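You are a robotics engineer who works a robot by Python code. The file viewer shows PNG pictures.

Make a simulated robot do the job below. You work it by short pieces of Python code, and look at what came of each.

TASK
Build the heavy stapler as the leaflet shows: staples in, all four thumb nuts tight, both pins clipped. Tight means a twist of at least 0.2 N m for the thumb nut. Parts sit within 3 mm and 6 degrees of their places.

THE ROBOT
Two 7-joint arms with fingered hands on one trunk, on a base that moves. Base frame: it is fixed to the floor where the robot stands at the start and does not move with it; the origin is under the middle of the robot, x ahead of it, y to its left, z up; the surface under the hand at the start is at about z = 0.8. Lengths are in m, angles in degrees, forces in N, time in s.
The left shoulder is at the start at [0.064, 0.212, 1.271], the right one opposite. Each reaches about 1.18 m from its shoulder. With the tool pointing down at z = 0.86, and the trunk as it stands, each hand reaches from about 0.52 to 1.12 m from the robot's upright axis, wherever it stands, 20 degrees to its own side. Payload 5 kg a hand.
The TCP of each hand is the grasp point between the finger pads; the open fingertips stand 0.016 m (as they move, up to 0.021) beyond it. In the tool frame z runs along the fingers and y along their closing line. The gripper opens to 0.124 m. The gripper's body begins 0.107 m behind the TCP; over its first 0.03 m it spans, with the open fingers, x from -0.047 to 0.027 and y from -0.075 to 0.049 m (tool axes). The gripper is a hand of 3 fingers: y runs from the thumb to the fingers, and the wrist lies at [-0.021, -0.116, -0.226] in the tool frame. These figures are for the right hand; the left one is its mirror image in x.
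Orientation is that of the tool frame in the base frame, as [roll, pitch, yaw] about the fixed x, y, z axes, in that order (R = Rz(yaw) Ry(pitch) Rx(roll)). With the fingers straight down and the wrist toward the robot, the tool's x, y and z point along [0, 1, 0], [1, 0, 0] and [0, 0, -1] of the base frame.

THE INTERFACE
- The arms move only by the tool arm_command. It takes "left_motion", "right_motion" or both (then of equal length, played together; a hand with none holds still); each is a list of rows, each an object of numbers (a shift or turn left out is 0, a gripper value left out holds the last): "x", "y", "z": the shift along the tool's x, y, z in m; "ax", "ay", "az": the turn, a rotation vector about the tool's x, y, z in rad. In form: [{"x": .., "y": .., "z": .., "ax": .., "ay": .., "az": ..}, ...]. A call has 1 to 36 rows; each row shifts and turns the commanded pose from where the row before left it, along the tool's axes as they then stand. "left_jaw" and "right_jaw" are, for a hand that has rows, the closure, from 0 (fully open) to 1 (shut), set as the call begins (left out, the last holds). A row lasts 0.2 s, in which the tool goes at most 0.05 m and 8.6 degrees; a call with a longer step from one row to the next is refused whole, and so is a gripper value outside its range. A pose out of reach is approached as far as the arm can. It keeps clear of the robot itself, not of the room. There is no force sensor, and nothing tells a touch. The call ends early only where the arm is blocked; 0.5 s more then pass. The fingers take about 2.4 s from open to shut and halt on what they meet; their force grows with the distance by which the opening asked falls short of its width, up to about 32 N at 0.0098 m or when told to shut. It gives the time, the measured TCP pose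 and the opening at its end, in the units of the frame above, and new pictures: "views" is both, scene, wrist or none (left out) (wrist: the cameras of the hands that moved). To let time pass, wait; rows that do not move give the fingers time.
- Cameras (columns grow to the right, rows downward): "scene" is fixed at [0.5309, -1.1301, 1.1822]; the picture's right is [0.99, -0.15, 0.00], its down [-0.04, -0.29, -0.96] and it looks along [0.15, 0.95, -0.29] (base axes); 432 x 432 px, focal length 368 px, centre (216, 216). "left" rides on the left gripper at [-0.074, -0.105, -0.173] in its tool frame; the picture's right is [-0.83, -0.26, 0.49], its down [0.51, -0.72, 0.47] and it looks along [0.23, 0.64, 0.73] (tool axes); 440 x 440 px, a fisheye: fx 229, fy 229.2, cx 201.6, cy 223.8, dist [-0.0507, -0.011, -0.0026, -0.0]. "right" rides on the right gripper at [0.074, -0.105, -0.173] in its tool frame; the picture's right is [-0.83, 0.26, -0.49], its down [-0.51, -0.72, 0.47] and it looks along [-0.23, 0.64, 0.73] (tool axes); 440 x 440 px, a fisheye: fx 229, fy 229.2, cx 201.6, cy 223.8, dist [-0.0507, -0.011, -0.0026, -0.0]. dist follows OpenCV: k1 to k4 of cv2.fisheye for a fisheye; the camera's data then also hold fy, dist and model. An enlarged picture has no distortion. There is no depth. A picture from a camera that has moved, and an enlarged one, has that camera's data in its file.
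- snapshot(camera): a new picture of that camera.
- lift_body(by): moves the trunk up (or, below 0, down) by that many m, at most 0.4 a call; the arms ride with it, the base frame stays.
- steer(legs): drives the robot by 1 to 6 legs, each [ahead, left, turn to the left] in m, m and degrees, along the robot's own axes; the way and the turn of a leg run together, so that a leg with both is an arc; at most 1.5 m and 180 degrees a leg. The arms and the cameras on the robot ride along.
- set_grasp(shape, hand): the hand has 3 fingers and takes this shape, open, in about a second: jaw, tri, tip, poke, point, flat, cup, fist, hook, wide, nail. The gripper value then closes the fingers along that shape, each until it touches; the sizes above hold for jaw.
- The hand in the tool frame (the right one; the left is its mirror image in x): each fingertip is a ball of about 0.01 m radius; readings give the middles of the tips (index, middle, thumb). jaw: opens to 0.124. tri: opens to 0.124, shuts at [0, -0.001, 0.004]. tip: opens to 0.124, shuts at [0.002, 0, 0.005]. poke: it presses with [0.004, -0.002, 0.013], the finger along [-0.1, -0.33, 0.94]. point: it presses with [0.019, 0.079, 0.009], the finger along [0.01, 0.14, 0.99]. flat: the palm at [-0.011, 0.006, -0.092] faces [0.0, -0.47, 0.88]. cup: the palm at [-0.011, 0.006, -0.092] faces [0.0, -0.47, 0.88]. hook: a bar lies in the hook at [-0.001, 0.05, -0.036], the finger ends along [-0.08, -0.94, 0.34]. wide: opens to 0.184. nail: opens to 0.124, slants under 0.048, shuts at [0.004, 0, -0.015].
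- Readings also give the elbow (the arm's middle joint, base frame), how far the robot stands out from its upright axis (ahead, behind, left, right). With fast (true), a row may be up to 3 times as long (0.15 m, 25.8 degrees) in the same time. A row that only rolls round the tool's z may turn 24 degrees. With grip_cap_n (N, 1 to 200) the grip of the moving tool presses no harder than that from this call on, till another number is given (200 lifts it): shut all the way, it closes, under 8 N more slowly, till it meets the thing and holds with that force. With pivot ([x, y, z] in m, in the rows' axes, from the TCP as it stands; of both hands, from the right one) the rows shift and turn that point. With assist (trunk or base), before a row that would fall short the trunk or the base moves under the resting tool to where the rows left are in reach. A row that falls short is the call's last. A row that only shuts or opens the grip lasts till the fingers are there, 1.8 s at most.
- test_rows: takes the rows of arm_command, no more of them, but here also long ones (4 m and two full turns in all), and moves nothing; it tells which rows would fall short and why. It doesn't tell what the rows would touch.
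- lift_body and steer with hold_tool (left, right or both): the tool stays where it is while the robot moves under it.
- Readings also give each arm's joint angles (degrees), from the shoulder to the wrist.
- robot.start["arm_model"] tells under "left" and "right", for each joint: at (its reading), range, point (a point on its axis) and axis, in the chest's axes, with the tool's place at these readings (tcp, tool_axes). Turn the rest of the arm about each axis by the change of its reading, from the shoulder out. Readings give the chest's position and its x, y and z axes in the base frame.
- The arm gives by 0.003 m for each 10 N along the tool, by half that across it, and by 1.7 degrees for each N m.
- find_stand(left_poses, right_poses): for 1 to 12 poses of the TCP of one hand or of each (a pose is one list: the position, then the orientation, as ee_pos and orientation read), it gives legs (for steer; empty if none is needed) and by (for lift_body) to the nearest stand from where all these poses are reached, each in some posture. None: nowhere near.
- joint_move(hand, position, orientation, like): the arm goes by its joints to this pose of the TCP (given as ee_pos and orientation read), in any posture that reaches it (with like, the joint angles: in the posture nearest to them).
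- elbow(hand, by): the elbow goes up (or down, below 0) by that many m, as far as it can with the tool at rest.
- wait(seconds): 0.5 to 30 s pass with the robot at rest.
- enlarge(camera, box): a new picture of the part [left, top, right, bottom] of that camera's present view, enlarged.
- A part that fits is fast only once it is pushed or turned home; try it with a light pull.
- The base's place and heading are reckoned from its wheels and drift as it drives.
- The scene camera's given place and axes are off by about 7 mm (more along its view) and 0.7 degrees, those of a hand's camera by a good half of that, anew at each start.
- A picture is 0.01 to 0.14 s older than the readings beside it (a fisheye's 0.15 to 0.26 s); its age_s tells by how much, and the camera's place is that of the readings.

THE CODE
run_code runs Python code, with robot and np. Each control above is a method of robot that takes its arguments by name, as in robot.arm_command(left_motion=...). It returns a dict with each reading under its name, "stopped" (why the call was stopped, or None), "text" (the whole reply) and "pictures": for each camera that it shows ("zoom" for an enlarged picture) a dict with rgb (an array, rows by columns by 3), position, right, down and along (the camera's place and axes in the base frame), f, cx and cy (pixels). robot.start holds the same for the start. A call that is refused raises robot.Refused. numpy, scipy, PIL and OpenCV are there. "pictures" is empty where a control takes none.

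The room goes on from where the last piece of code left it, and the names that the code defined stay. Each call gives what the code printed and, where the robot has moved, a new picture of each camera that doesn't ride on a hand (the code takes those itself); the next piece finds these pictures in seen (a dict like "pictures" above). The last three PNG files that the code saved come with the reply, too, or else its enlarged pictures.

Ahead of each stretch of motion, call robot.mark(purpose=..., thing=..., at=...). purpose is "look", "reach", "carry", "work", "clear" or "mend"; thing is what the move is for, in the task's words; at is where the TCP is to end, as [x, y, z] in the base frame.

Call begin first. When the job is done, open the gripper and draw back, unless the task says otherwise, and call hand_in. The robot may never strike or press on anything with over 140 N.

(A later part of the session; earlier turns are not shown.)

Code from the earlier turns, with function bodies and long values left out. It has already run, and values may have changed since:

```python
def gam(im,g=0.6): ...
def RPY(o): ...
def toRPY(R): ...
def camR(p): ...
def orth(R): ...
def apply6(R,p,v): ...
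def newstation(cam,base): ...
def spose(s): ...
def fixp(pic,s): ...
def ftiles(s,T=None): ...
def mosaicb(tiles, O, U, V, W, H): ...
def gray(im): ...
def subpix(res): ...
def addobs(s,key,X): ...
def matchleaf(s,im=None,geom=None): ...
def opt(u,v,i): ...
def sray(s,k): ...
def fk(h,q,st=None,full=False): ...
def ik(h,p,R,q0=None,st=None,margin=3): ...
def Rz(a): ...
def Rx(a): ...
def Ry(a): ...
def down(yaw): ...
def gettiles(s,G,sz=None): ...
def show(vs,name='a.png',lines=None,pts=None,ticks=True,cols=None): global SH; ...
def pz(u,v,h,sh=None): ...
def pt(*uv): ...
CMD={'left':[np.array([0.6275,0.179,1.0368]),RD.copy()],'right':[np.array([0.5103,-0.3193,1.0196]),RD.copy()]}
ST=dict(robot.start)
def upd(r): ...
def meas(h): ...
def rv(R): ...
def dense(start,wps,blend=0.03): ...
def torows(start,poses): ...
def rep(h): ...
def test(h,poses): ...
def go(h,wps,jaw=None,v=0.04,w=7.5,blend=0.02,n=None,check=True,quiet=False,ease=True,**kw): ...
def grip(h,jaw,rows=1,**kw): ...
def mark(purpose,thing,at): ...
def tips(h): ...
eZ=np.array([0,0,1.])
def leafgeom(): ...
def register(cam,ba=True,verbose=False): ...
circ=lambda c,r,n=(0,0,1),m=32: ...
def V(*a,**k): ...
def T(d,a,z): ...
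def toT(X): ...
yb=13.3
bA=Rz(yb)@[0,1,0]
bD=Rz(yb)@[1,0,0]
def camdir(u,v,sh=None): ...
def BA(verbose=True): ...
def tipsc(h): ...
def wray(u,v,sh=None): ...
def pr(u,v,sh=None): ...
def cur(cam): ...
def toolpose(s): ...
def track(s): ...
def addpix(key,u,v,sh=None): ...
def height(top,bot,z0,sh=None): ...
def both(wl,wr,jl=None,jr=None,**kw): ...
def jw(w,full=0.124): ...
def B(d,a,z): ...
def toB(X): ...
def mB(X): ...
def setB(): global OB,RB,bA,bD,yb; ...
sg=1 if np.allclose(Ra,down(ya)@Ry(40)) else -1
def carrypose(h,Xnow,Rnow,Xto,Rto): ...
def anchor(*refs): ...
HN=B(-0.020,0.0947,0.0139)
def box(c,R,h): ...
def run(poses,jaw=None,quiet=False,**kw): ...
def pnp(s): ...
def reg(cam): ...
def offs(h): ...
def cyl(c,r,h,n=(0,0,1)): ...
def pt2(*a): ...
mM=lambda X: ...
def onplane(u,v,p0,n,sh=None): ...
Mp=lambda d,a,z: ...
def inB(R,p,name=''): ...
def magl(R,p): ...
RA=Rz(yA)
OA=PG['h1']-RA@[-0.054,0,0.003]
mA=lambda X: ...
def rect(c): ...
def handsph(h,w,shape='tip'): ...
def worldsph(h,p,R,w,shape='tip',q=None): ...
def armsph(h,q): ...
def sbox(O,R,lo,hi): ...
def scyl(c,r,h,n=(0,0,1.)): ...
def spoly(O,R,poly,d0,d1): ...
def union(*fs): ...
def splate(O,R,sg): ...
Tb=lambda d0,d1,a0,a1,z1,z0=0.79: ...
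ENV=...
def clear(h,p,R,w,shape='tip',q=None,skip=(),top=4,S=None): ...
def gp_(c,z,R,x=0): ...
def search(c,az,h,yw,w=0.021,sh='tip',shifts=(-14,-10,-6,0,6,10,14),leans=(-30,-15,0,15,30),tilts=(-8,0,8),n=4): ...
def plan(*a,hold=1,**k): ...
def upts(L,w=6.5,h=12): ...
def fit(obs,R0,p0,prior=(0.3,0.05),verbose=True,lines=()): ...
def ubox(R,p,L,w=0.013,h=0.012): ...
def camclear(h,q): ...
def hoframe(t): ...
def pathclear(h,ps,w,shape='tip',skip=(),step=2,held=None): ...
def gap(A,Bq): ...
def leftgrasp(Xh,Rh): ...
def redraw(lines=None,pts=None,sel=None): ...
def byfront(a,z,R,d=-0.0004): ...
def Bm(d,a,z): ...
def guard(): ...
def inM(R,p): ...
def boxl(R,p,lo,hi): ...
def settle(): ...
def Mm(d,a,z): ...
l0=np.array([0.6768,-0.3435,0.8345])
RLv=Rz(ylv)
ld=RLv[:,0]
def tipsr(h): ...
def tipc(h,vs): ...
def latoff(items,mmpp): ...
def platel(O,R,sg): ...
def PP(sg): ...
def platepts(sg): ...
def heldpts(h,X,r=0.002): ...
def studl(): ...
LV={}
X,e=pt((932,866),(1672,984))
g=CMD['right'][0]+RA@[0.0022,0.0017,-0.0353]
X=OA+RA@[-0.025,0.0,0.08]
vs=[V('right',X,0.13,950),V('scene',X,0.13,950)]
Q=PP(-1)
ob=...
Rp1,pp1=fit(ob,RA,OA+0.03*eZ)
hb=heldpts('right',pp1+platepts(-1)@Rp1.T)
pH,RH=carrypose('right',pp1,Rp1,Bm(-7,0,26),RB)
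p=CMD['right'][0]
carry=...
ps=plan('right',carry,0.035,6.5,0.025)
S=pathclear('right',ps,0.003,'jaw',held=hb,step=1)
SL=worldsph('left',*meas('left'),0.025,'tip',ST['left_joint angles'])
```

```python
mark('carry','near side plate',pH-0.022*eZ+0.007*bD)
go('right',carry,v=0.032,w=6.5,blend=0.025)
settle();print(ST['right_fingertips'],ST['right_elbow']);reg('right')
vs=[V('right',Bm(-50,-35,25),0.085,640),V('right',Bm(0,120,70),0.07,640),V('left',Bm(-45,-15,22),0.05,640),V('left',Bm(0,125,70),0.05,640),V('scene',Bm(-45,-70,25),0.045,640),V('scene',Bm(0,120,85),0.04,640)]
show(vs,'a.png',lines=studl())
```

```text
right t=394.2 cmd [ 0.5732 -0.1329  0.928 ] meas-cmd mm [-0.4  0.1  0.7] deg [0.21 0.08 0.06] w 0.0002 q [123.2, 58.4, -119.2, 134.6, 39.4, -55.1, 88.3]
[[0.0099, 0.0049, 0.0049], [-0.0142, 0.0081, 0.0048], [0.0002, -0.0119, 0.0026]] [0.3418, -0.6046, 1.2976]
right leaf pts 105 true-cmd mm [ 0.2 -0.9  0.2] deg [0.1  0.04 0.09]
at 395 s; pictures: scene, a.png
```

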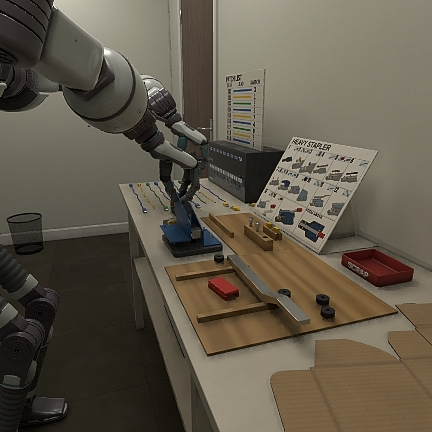

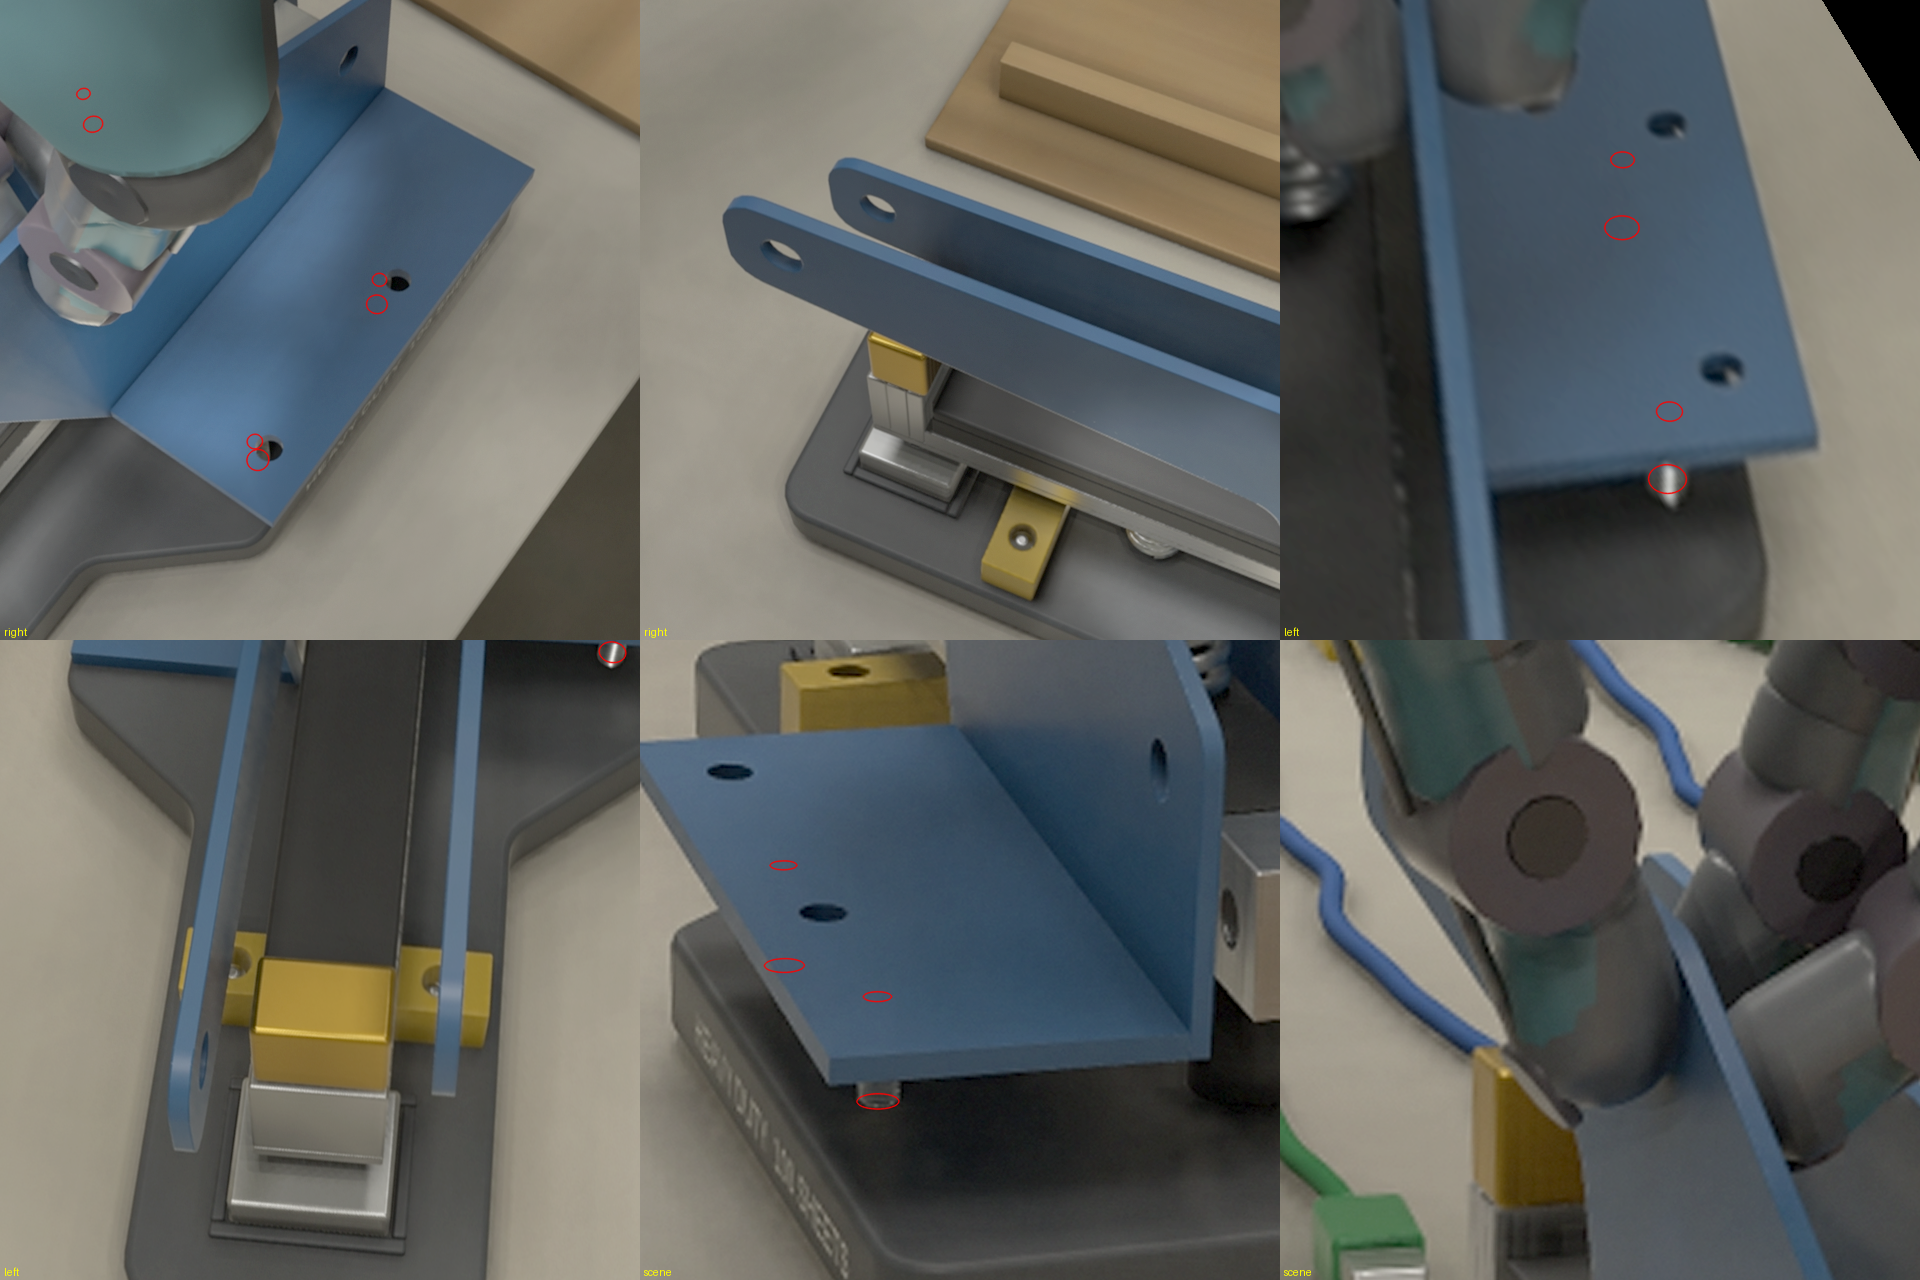

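```python
anchor((HN,(1023,536)),(Bm(14.8,148.1,78.4),(877,208),(203,1060)),(Bm(-54,0,0),(1668,486)))
ob=[(Q['sf'],(270,448)),(Q['sr'],(398,280)),(Q['of'],(272,526)),(Q['orr'],(534,171)),(Q['ir'],(385,88)),(Q['hr'],(349,58)),(Q['hn'],(782,254)),(Q['sr'],(1666,124)),(Q['sf'],(1722,369)),(Q['of'],(1817,436)),(Q['sf'],(730,771)),(Q['sr'],(823,912)),(Q['orr'],(830,1059)),((-66,-110,0),(830,1085)),((-12.4,-110,0),(1211,1058)),(Q['hr'],(1159,769))]
Rp1,pp1=fit(ob,RB,Bm(-7,0,26));inB(Rp1,pp1,'plate')
print([mB(pp1+Rp1@np.array(Q[k])/1000) for k in('sf','sr','hn','hr')])
p1,R1=carrypose('right',pp1,Rp1,Bm(-0.8,0,19),RB)
go('right',[(p1+0.003*eZ-0.0015*bD,R1),(p1,None)],v=0.003,blend=0.001)
settle();print(ST['right_fingertips'])
vs=[V('right',Bm(-54,-29,20),0.045,640),V('right',Bm(0,120,60),0.06,640),V('left',Bm(-45,-15,18),0.05,640),V('left',Bm(0,100,60),0.05,640),V('scene',Bm(-40,-70,22),0.045,640),V('right',Bm(-54,0,20),0.012,640)]
show(vs,'a.png')
```

```text
right shift [-0.4  0.7  1. ]
left shift [-0.1  0.3  1.5]
res mm [0.6 0.7 0.6 0.3 0.5 0.5 0.9 0.2 0.4 1.  0.3 0.3 0.  0.7 0.7 0.4] []
plate in B: pos [-7.2  3.9 25.6] rot deg (about d,a,z) [2.16 1.61 0.26]
[array([-61.1,   3.5,  30.1]), array([-60.9, -54.4,  27.9]), array([-21.1, 147.8, 108.5]), array([-21.3, -88.8,  57.3])]
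right t=396.2 cmd [ 0.5774 -0.1327  0.9208] meas-cmd mm [-0.3  0.8 -0.2] deg [ 0.33  0.34 -0.27] w 0.0002 q [121.8, 57.4, -119.0, 134.7, 35.8, -57.5, 90.0]
[[0.0099, 0.0049, 0.0049], [-0.0142, 0.0081, 0.0048], [0.0002, -0.0119, 0.0026]]
at 397 s; pictures: scene, a.png
```

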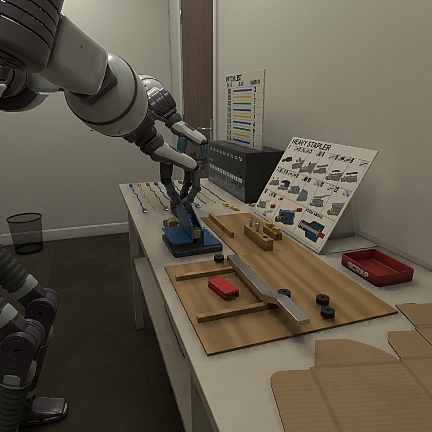

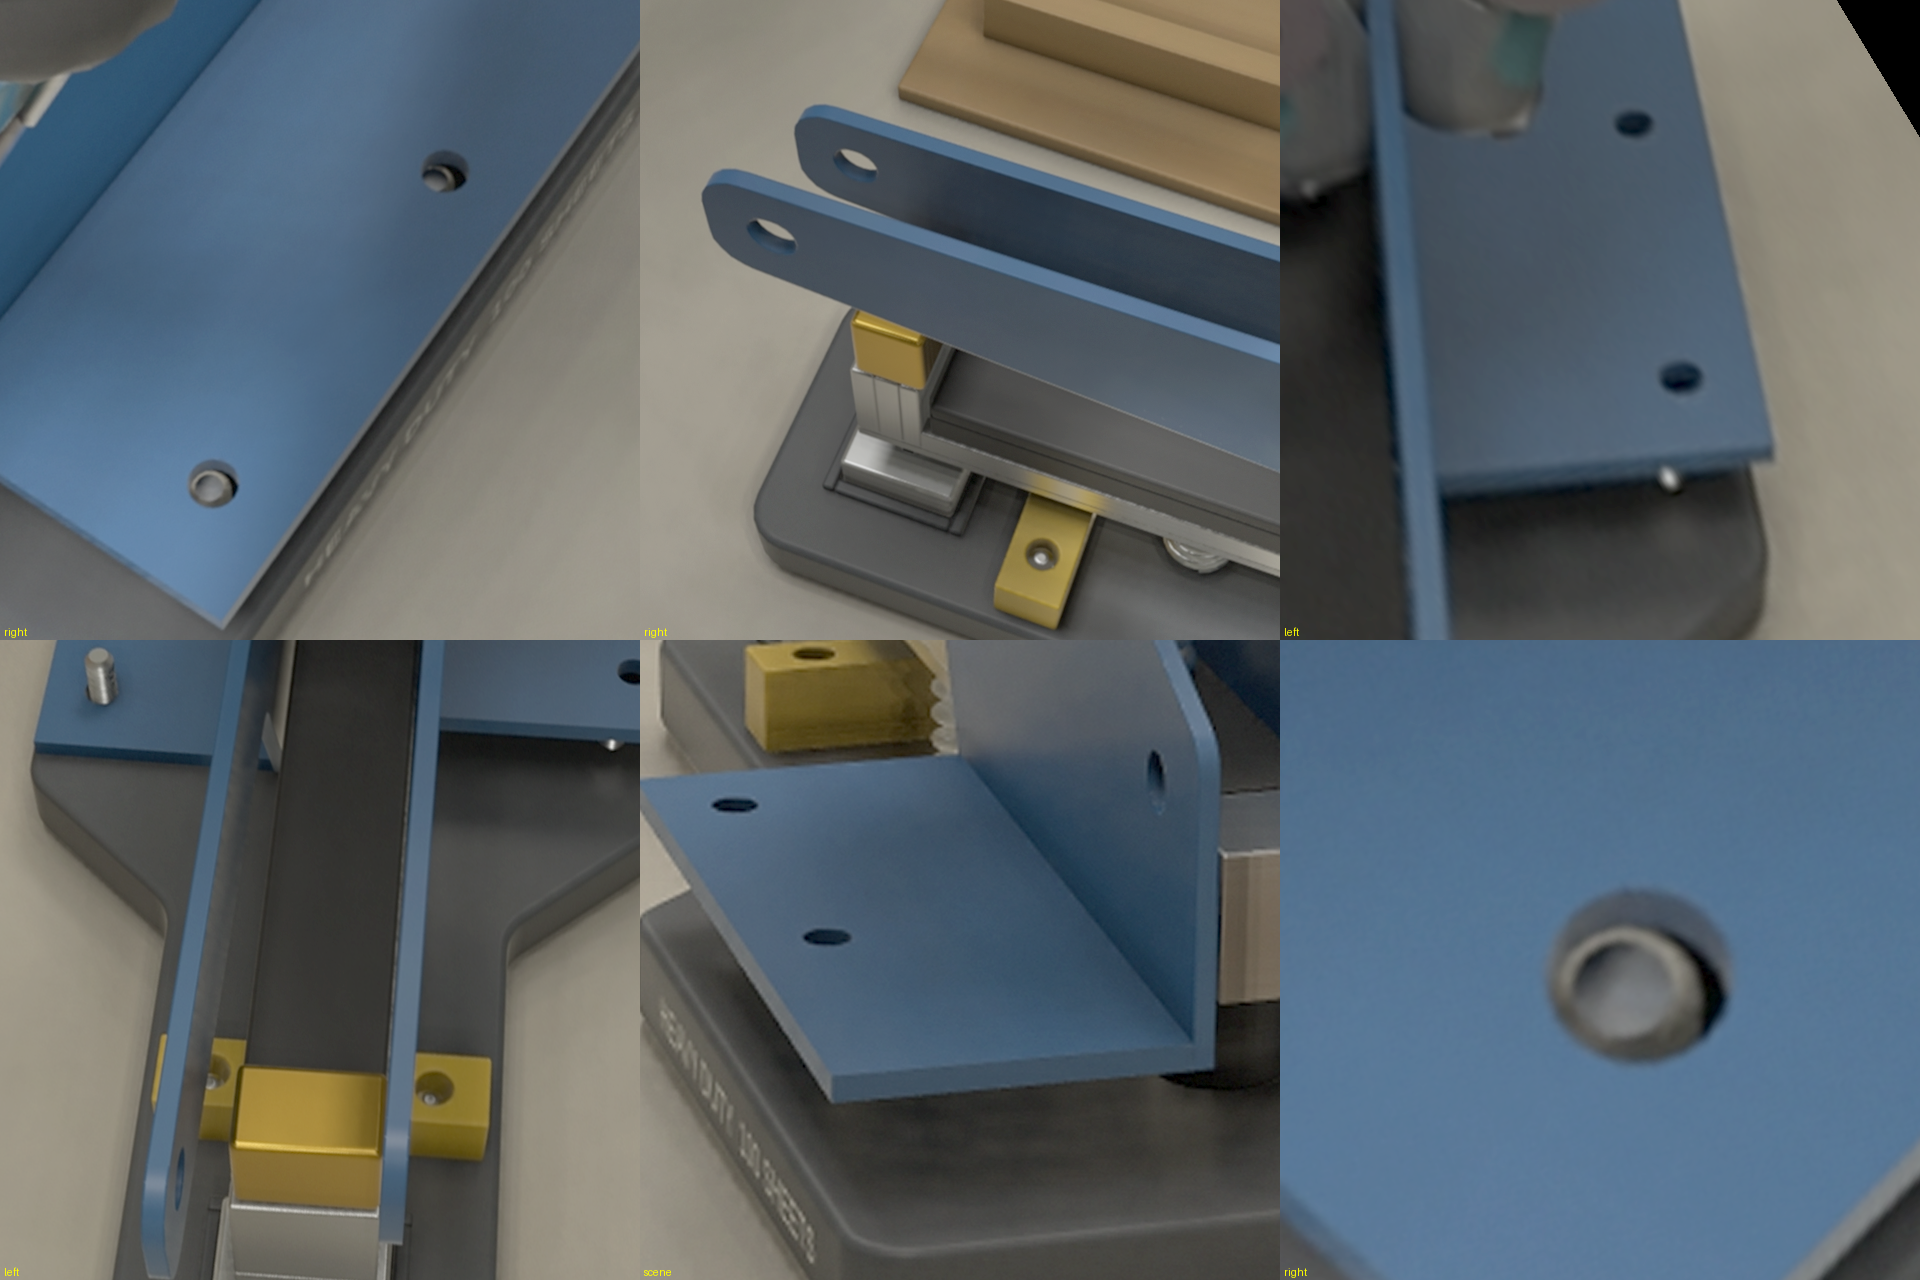

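```python
anchor((HN,(1043,554)),(Bm(14.8,148.1,78.4),(855,165),(180,1176)),(Bm(-54,0,16),(1621,990)),(Bm(-54,-58,16),(436,183)))
for X,uv in((Bm(54,0,16),(1621,990)),(Bm(54,-58,16),(436,183))): print(mB(pz(*uv,X[2])))
ob=[(Q['sf'],(213,483)),(Q['sf'],(1640,976)),(Q['sr'],(444,172)),(Q['of'],(221,624)),(Q['hn'],(771,234)),(Q['sr'],(1634,123)),(Q['sf'],(1680,376)),(Q['of'],(1773,446)),(Q['sf'],(735,804)),(Q['sr'],(827,936)),(Q['orr'],(833,1076)),((-66,-110,0),(833,1103)),((-12.4,-110,0),(1215,1066)),(Q['hr'],(1156,781))]
Rp1,pp1=fit(ob,RB,Bm(-1,0,19),lines=[((-13.9,157,66),(-13.9,157,89),(393,1225))]);inB(Rp1,pp1,'plate')
print([mB(pp1+Rp1@np.array(Q[k])/1000) for k in('sf','sr','hn','hr')])
for k,uv in(('sf',(1640,976)),('sr',(444,172))): print(mB(pz(*uv,(pp1+Rp1@np.array(Q[k])/1000)[2])))
print('driver',mB(pz(383,1153,Bm(0,0,69.9)[2])),mB(pz(236,1145,Bm(0,0,69.9)[2])))
```

```text
right shift [-0.   1.2  1.4]
left shift [-0.1  0.4 -0.2]
[-53.8   0.1  16. ]
[-54.2 -58.   16. ]
res mm [0.7 0.7 0.8 0.5 0.7 0.9 0.9 1.3 0.3 0.4 0.4 0.5 0.4 0.3] [-0.1]
plate in B: pos [-1.4  1.2 19.3] rot deg (about d,a,z) [ 0.56  0.08 -0.38]
[array([-55.4,   1.6,  22.4]), array([-55.8, -56.4,  21.8]), array([-15.7, 147.6,  97.8]), array([-17.3, -90.4,  53.2])]
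[-55.6   0.9  22.4]
[-55.7 -57.3  21.8]
driver [-12.1 138.1  69.9] [  8.6 138.6  69.9]
at 397 s; pictures: none, as the robot has not moved
```

```python
c0=Bm(-55.65,-28.2,22)
p1,R1=carrypose('right',c0,RB@Rx(0.56),Bm(-54.2,-29,21.3),RB@Rz(0.55))
go('right',[(p1,R1,0.0015),(p1-0.008*eZ,None,0.003)],blend=0.0003)
settle();print(ST['right_fingertips'])
vs=[V('right',Bm(-54,-29,15),0.045,640),V('left',Bm(0,120,70),0.035,640),V('scene',Bm(-15,-30,50),0.07,640)]
show(vs,'a.png')
```

```text
right t=398.3 cmd [ 0.5784 -0.1321  0.9117] meas-cmd mm [-0.9  0.8 -0.8] deg [ 0.33  0.08 -0.35] w 0.0002 q [120.5, 56.8, -119.1, 134.2, 34.0, -57.5, 90.2]
[[0.0099, 0.0049, 0.0049], [-0.0142, 0.0081, 0.0048], [0.001, -0.0109, 0.0027]]
at 399 s; pictures: scene, a.png
```

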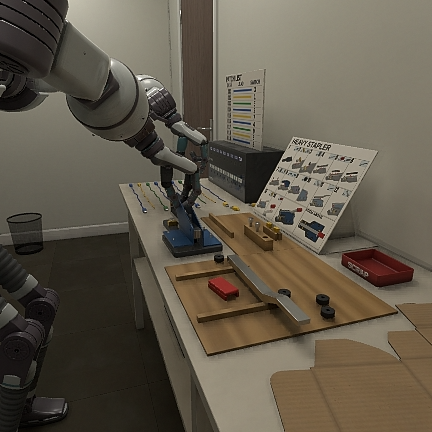

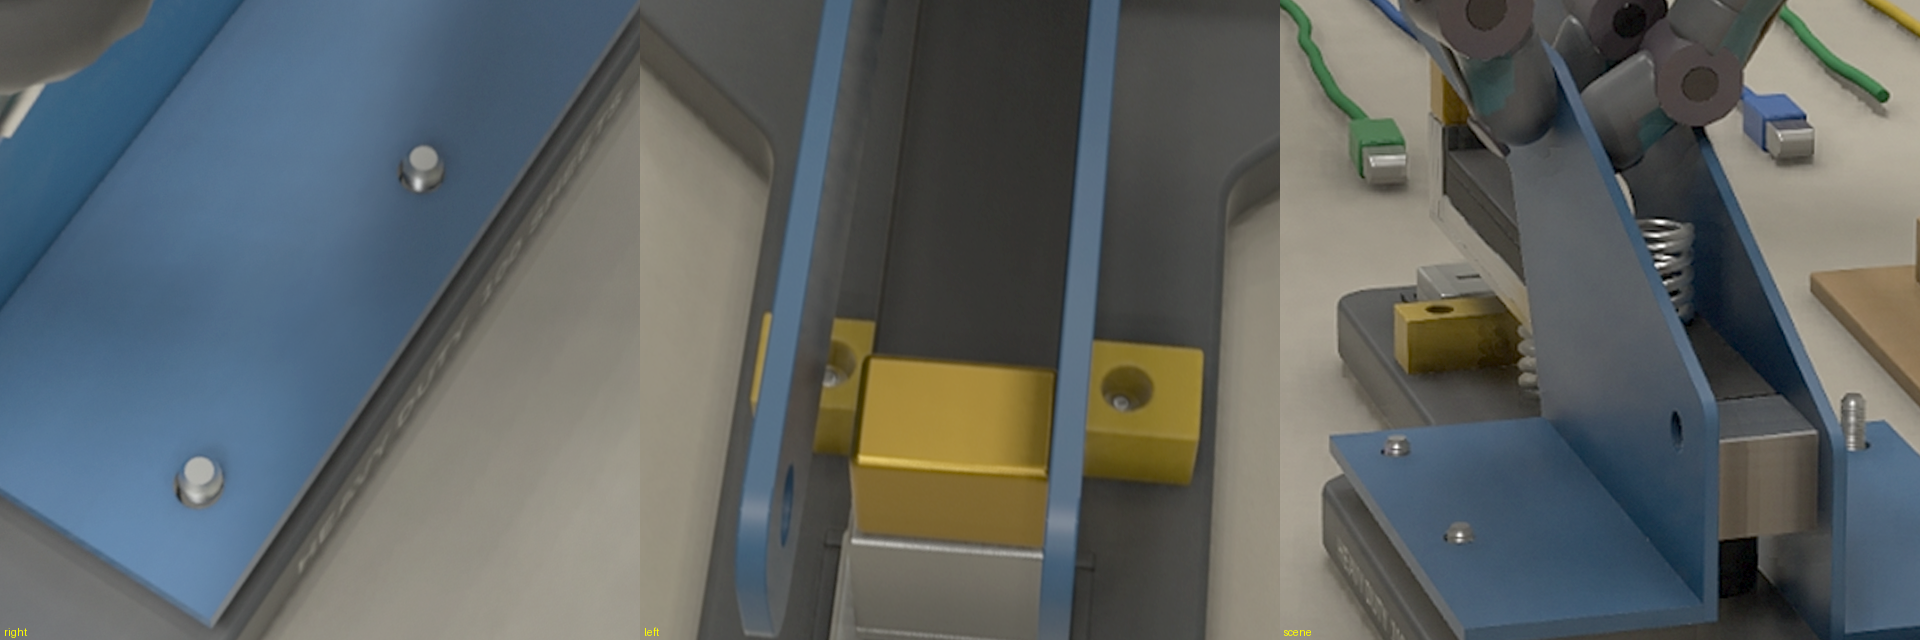

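```python
reg('right')
vs=[V('left',Bm(-10,140,75),0.02,640),V('right',Bm(-8,140,72),0.035,640),V('scene',Bm(8,0,88),0.025,640)]
show(vs,'a.png')
```

```text
right leaf pts 105 true-cmd mm [-0.2  0.3 -0.3] deg [ 0.3   0.02 -0.23]
at 399 s; pictures: a.png
```

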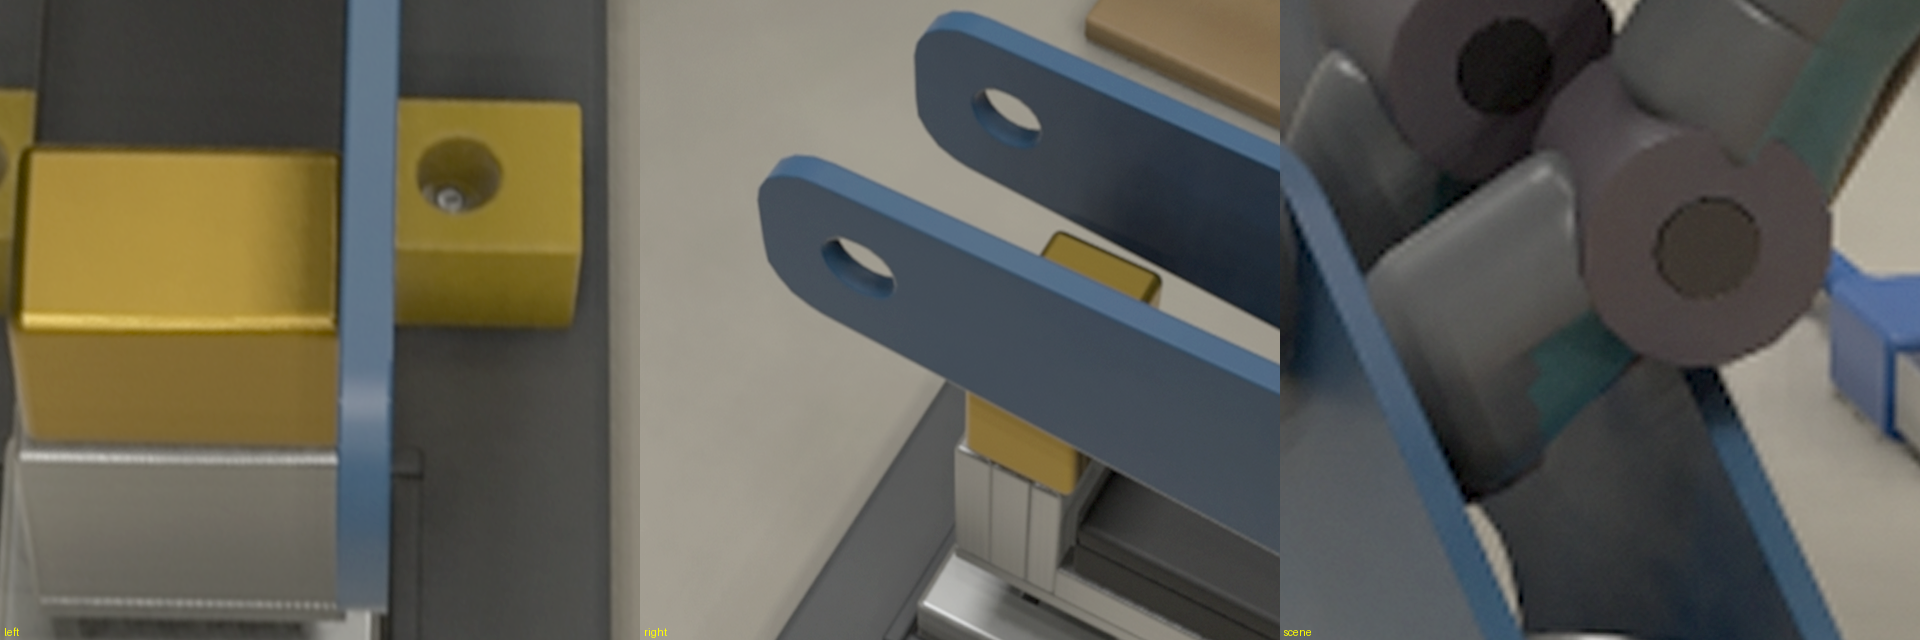

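```python
k=mB(onplane(1707,248,Bm(0,-16,0),bA));print(k, 'front end bottom',k[2]+4.5-10,'edge there',89-(13-4)*0.358+1)
room=k[2]+4.5-10-(89-(13-4)*0.358+1);print(room)
c0=Bm(-54.2,-29,13)
p1,R1=carrypose('right',c0,RB,c0-0.0001*bD,RB@Rz(0.35))
dz=float(np.clip(room-0.5,0,6))/1000
go('right',[(p1,R1),(p1-dz*eZ,None)],v=0.002,blend=0.0002)
settle();print(ST['right_fingertips'])
vs=[V('left',Bm(-10,140,75),0.02,640),V('scene',Bm(-40,-60,10),0.04,640),V('scene',Bm(8,0,88),0.025,640)]
show(vs,'a.png')
```

```text
[ 11.8 -16.   97.7] front end bottom 92.2 edge there 86.778
5.421999999999997
right t=400.1 cmd [ 0.578  -0.1319  0.9068] meas-cmd mm [-0.8 -0.3 -0.2] deg [-0.07  0.01 -0.  ] w 0.0002 q [120.1, 56.8, -119.2, 134.1, 33.5, -57.4, 89.7]
[[0.0099, 0.0049, 0.0049], [-0.0142, 0.0081, 0.0048], [0.001, -0.0109, 0.0027]]
at 401 s; pictures: scene, a.png
```

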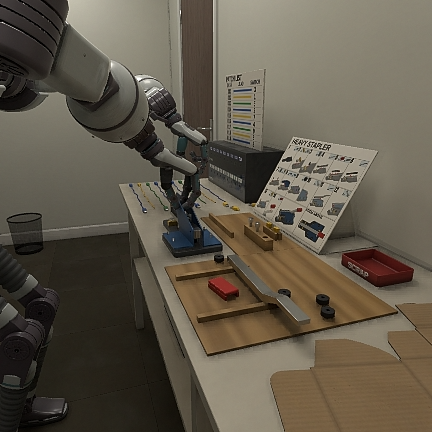

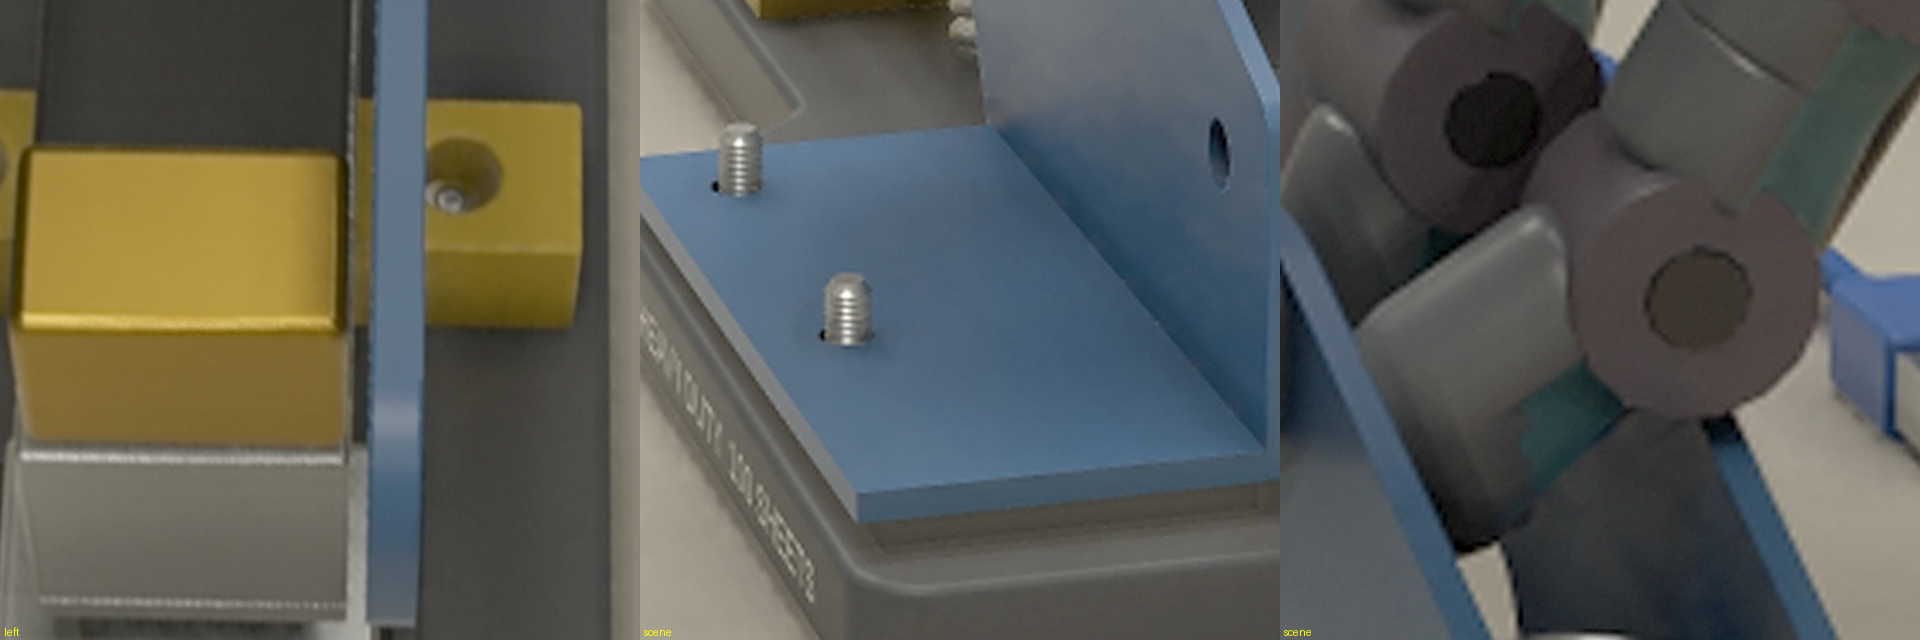

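```python
p,R=CMD['right']
mark('clear','near side plate',p+0.05*eZ)
run({'right':[(p,R),(p-0.0007*bD,R),(p-0.0015*bD,R),(p-0.0015*bD,R),(p-0.0015*bD,R)]},{'right':jw(0.007)},quiet=True)
print(ST['right_fingertips'])
go('right',[(p-0.0015*bD+0.045*eZ,None)],v=0.012)
settle();reg('right')
vs=[V('right',Bm(-40,-35,15),0.08,640),V('left',Bm(0,60,50),0.10,640),V('scene',Bm(0,-30,40),0.09,640)]
show(vs,'a.png',lines=platel(OB,RB,-1)+platel(OB,RB,1))
```

```text
[[0.0088, 0.0115, 0.006], [-0.0146, 0.0127, 0.0034], [0.0005, -0.0142, 0.0041]]
right t=404.5 cmd [ 0.5765 -0.1322  0.9518] meas-cmd mm [-0.7  0.4 -1.1] deg [-0.08  0.11 -0.09] w 0.006 q [124.4, 57.7, -117.8, 135.8, 39.8, -58.8, 87.2]
right leaf pts 96 true-cmd mm [-0.2  0.   0.1] deg [-0.18  0.06 -0.07]
at 405 s; pictures: scene, a.png
```

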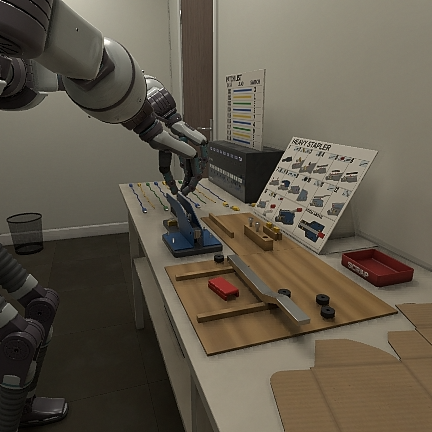

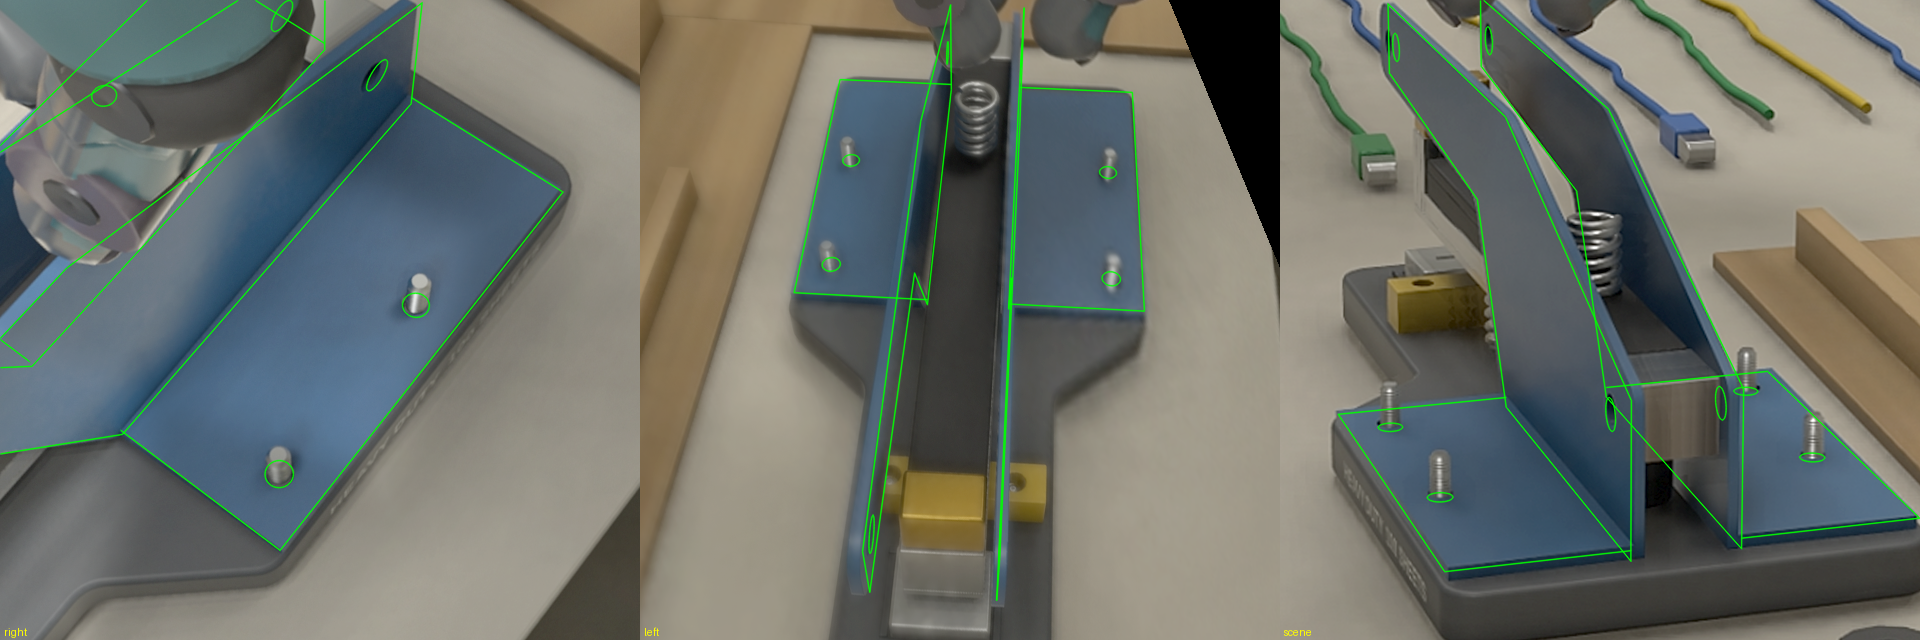

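```python
reg('left')
vs=[V('left',Bm(0,140,75),0.03,640),V('right',Bm(0,140,75),0.04,640),V('scene',Bm(0,145,75),0.03,640),V('right',Bm(-10,-95,35),0.035,640),V('scene',Bm(0,-105,25),0.035,640),V('right',Bm(-20,95,14),0.03,640)]
show(vs,'a.png')
```

```text
left leaf pts 115 true-cmd mm [ 0.7 -0.3  2.2] deg [ 0.06  0.09 -0.18]
at 405 s; pictures: a.png
```

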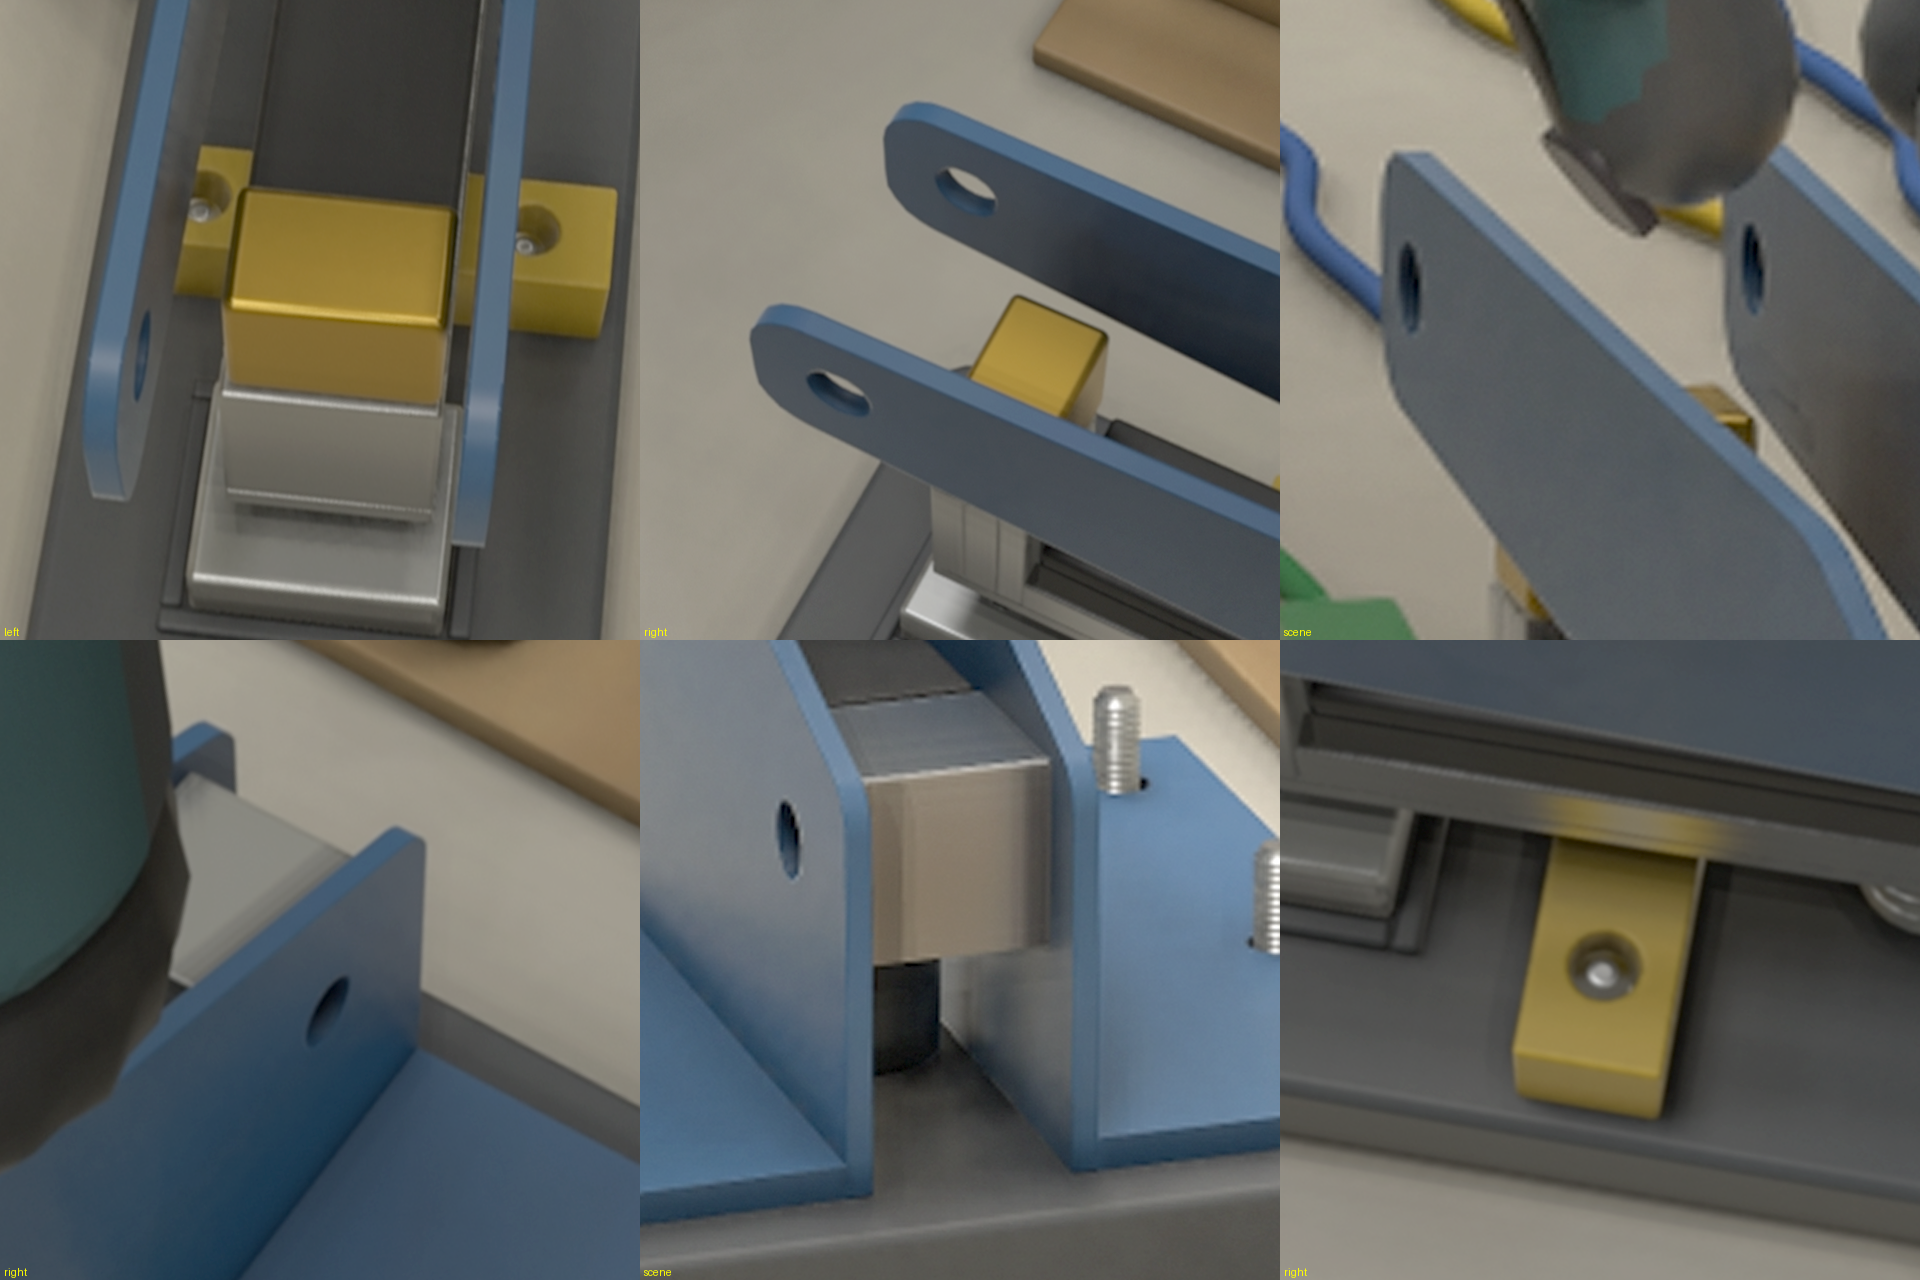

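```python
anchor((HN,(1604,964)),(Bm(-11.8,137.9,69.9),(445,327)),(Bm(9.3,125.3,69.8),(243,186),(1108,333)))
for k,uv in dict(farhole_inner=((143,356),(966,192),(1752,268)),nearhole_outer=((839,393),(1410,287)),near_rear_outer=((328,1011),(789,840)),flange_corner=((417,1049),(846,1164))).items():
    X,e=pt(*uv);print(k,mB(X),e)
for k,uv in dict(nearo=(846,1196),neari=(872,1194),fari=(1073,1172),faro=(1099,1168)).items(): print(k,mB(onplane(*uv,Bm(0,-110,0),bA)))
for k,uv in dict(fo=(93,497),fi=(127,500),ni=(452,545),no=(485,547)).items(): print(k,mB(onplane(*uv,Bm(0,156,0),bA)))
```

```text
right shift [-0.4  0.7  0.6]
left shift [-0.4  0.9 -0.7]
farhole_inner [ 15.5 148.2  78.2] [0.0003, 0.0002, 0.0001]
nearhole_outer [-17.5 148.4  78.4] [0.0, 0.0]
near_rear_outer [-14.6 -89.3  35.2] [0.0, 0.0]
flange_corner [ -14.4 -108.8    4.2] [0.0, 0.0]
nearo [ -14.7 -110.     0.9]
neari [ -11.8 -110.     0.8]
fari [  11.5 -110.     0.5]
faro [  14.5 -110.     0.6]
fo [ 20.  156.   61.4]
fi [ 16.7 156.   61.6]
ni [-14.7 156.   59.4]
no [-17.9 156.   59.8]
at 405 s; pictures: none, as the robot has not moved
```

```python
ENV['plateA']=splate(OB,RB,-1)
print(sg)
for ln in(35,50,65):
    Rf=down(yb-3)@Ry(sg*ln);pf=Bm(-0.3,133,79)-Rf@[-0.001,0,0.004];q,e,a=ik('left',pf,Rf,ST['left_joint angles'])
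    cam=pf+Rf@[-0.074,-0.105,-0.173]
    print(ln,np.round(q),round(e,1),clear('left',pf,Rf,0.045,q=q),camclear('left',q),mB(cam))
# nut grasp poses for the right hand
def nutpose(c,yaw,lean,h='right'):
    R=down(yaw)@Ry(sg*lean);return c-R@[0.001 if h=='right' else -0.001,0,0.0042],R
for d,a in((-54,0),(-54,-58),(54,0),(54,-58)):
  for lean in((15,30,45) if d<0 else (0,-15,-30)):
    ok=[]
    for z in(28,15.3):
        good=[]
        for t in range(-90,91,10):
            p,R=nutpose(Bm(d,a,z),yb+90+t,lean)
            c=clear('right',p,R,0.034,skip=[k for k in ENV if k not in('plateA','plateB','mag','cover')],S=worldsph('right',p,R,0.034)[[True if s[2]>OB[2]+0.022 else False for s in worldsph('right',p,R,0.034)]],top=1)
            if c[0][0]>3: good.append(t)
        ok.append((good[0],good[-1]) if good else None)
    p,R=nutpose(Bm(d,a,20),yb+90,lean);q,e,_=ik('right',p,R,ST['right_joint angles'])
    print(d,a,lean,ok,np.round(q),round(e,1),camclear('right',q))
```

```text
-1
35 [ 79.  50. -84. 135.  16. -66. 115.] 0.0 [(6.4, 'plateB'), (6.8, 'plateA'), (11.8, 'driver'), (23.8, 'mag')] 117 [-103.   180.2  265.9]
50 [ 64.  53. -72. 133.   7. -49. 119.] 0.0 [(5.0, 'plateB'), (6.8, 'plateA'), (11.7, 'driver'), (23.5, 'mag')] 115 [-100.5  227.   248.7]
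65 [ 45.  52. -57. 129.  -1. -32. 124.] 0.0 [(6.7, 'plateB'), (6.8, 'plateA'), (11.6, 'driver'), (23.4, 'mag')] 109 [-98.4 267.9 220. ]
-54 0 15 [(-30, 40), (-30, 40)] [ 102.   63. -105.  122.   95.  -37.  -60.] 0.0 67
-54 0 30 [(-40, 40), (-40, 40)] [ 100.   68. -107.  128.   75.  -24.  -54.] 0.0 79
-54 0 45 [(-50, 50), (-50, 50)] [ 105.   70. -120.  131.   19.  -12.  -13.] 0.0 93
-54 -58 15 [(-30, 40), (-30, 40)] [ 103.   68. -105.  118.  104.  -39.  -73.] 0.0 64
-54 -58 30 [(-40, 40), (-40, 40)] [ 94.  73. -99. 124.  91. -27. -75.] 0.0 76
-54 -58 45 [(-50, 50), (-50, 50)] [ 121.   72. -138.  127.   11.   -3.   -4.] 0.0 96
54 0 0 [(-30, 20), (-20, 20)] [ 113.   46. -114.   97.  125.  -47.  -73.] 0.0 55
54 0 -15 [(-40, 30), (-40, 30)] [ 107.   41. -106.   86.  129.  -64.  -69.] 0.0 32
54 0 -30 [(-50, 40), (-50, 40)] [100.  35. -98.  74. 130. -81. -63.] 0.0 5
54 -58 0 [(-30, 20), (-30, 20)] [ 113.   50. -114.   94.  128.  -51.  -79.] 0.0 52
54 -58 -15 [(-40, 30), (-40, 30)] [ 105.   44. -103.   83.  128.  -69.  -73.] 0.0 24
54 -58 -30 [(-50, 40), (-50, 40)] [101.  38. -98.  71. 130. -85. -68.] 0.0 -2
at 405 s; pictures: none, as the robot has not moved
```

```python
Rf=down(yb-3)@Ry(sg*45);pf=Bm(-0.3,133,79)-Rf@[-0.001,0,0.004]
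N1=np.array([0.6598,-0.3182,0.8222])
for t in range(-90,50,15):
    p,R=nutpose(N1-0.003*eZ,yb+90+t,15);q,e,_=ik('right',p,R,ST['right_joint angles'])
    print(t,clear('right',p,R,0.036,q=q,skip=('nut1','boardR','table'),top=2),np.round(q),camclear('right',q))
vs=[V('right',N1,0.025,640,up=bD),V('scene',N1-0.005*eZ,0.025,640),V('left',N1,0.025,640)]
show(vs,'a.png')
```

```text
-90 [(17.9, 'lever'), (23.3, 'boardL')] [ 101.   65. -105.  118.   29.  -57.   59.] 108
-75 [(23.4, 'boardL'), (24.8, 'lever')] [ 102.   68. -105.  117.   34.  -45.   42.] 102
-60 [(26.0, 'lever'), (26.8, 'boardL')] [ 103.   70. -107.  114.   46.  -34.   20.] 93
-45 [(20.4, 'lever'), (23.4, 'batten1')] [ 102.   70. -105.  111.   69.  -28.  -14.] 83
-30 [(14.0, 'lever'), (18.5, 'batten1')] [ 95.  70. -95. 106.  94. -33. -51.] 72
-15 [(7.0, 'lever'), (15.4, 'batten1')] [ 96.  68. -96. 101. 112. -40. -77.] 63
0 [(-0.3, 'lever'), (14.2, 'batten1')] [ 108.   65. -110.   96.  127.  -46. -100.] 61
15 [(-8.0, 'lever'), (14.8, 'batten1')] [ 110.   61. -113.   91.  -47.   56.   65.] 59
30 [(-14.4, 'lever'), (17.3, 'batten1')] [ 112.   57. -115.   86.  -46.   66.   52.] 60
45 [(-12.3, 'lever'), (21.7, 'batten1')] [ 111.   53. -114.   83.  -48.   75.   42.] 62
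at 405 s; pictures: a.png
```

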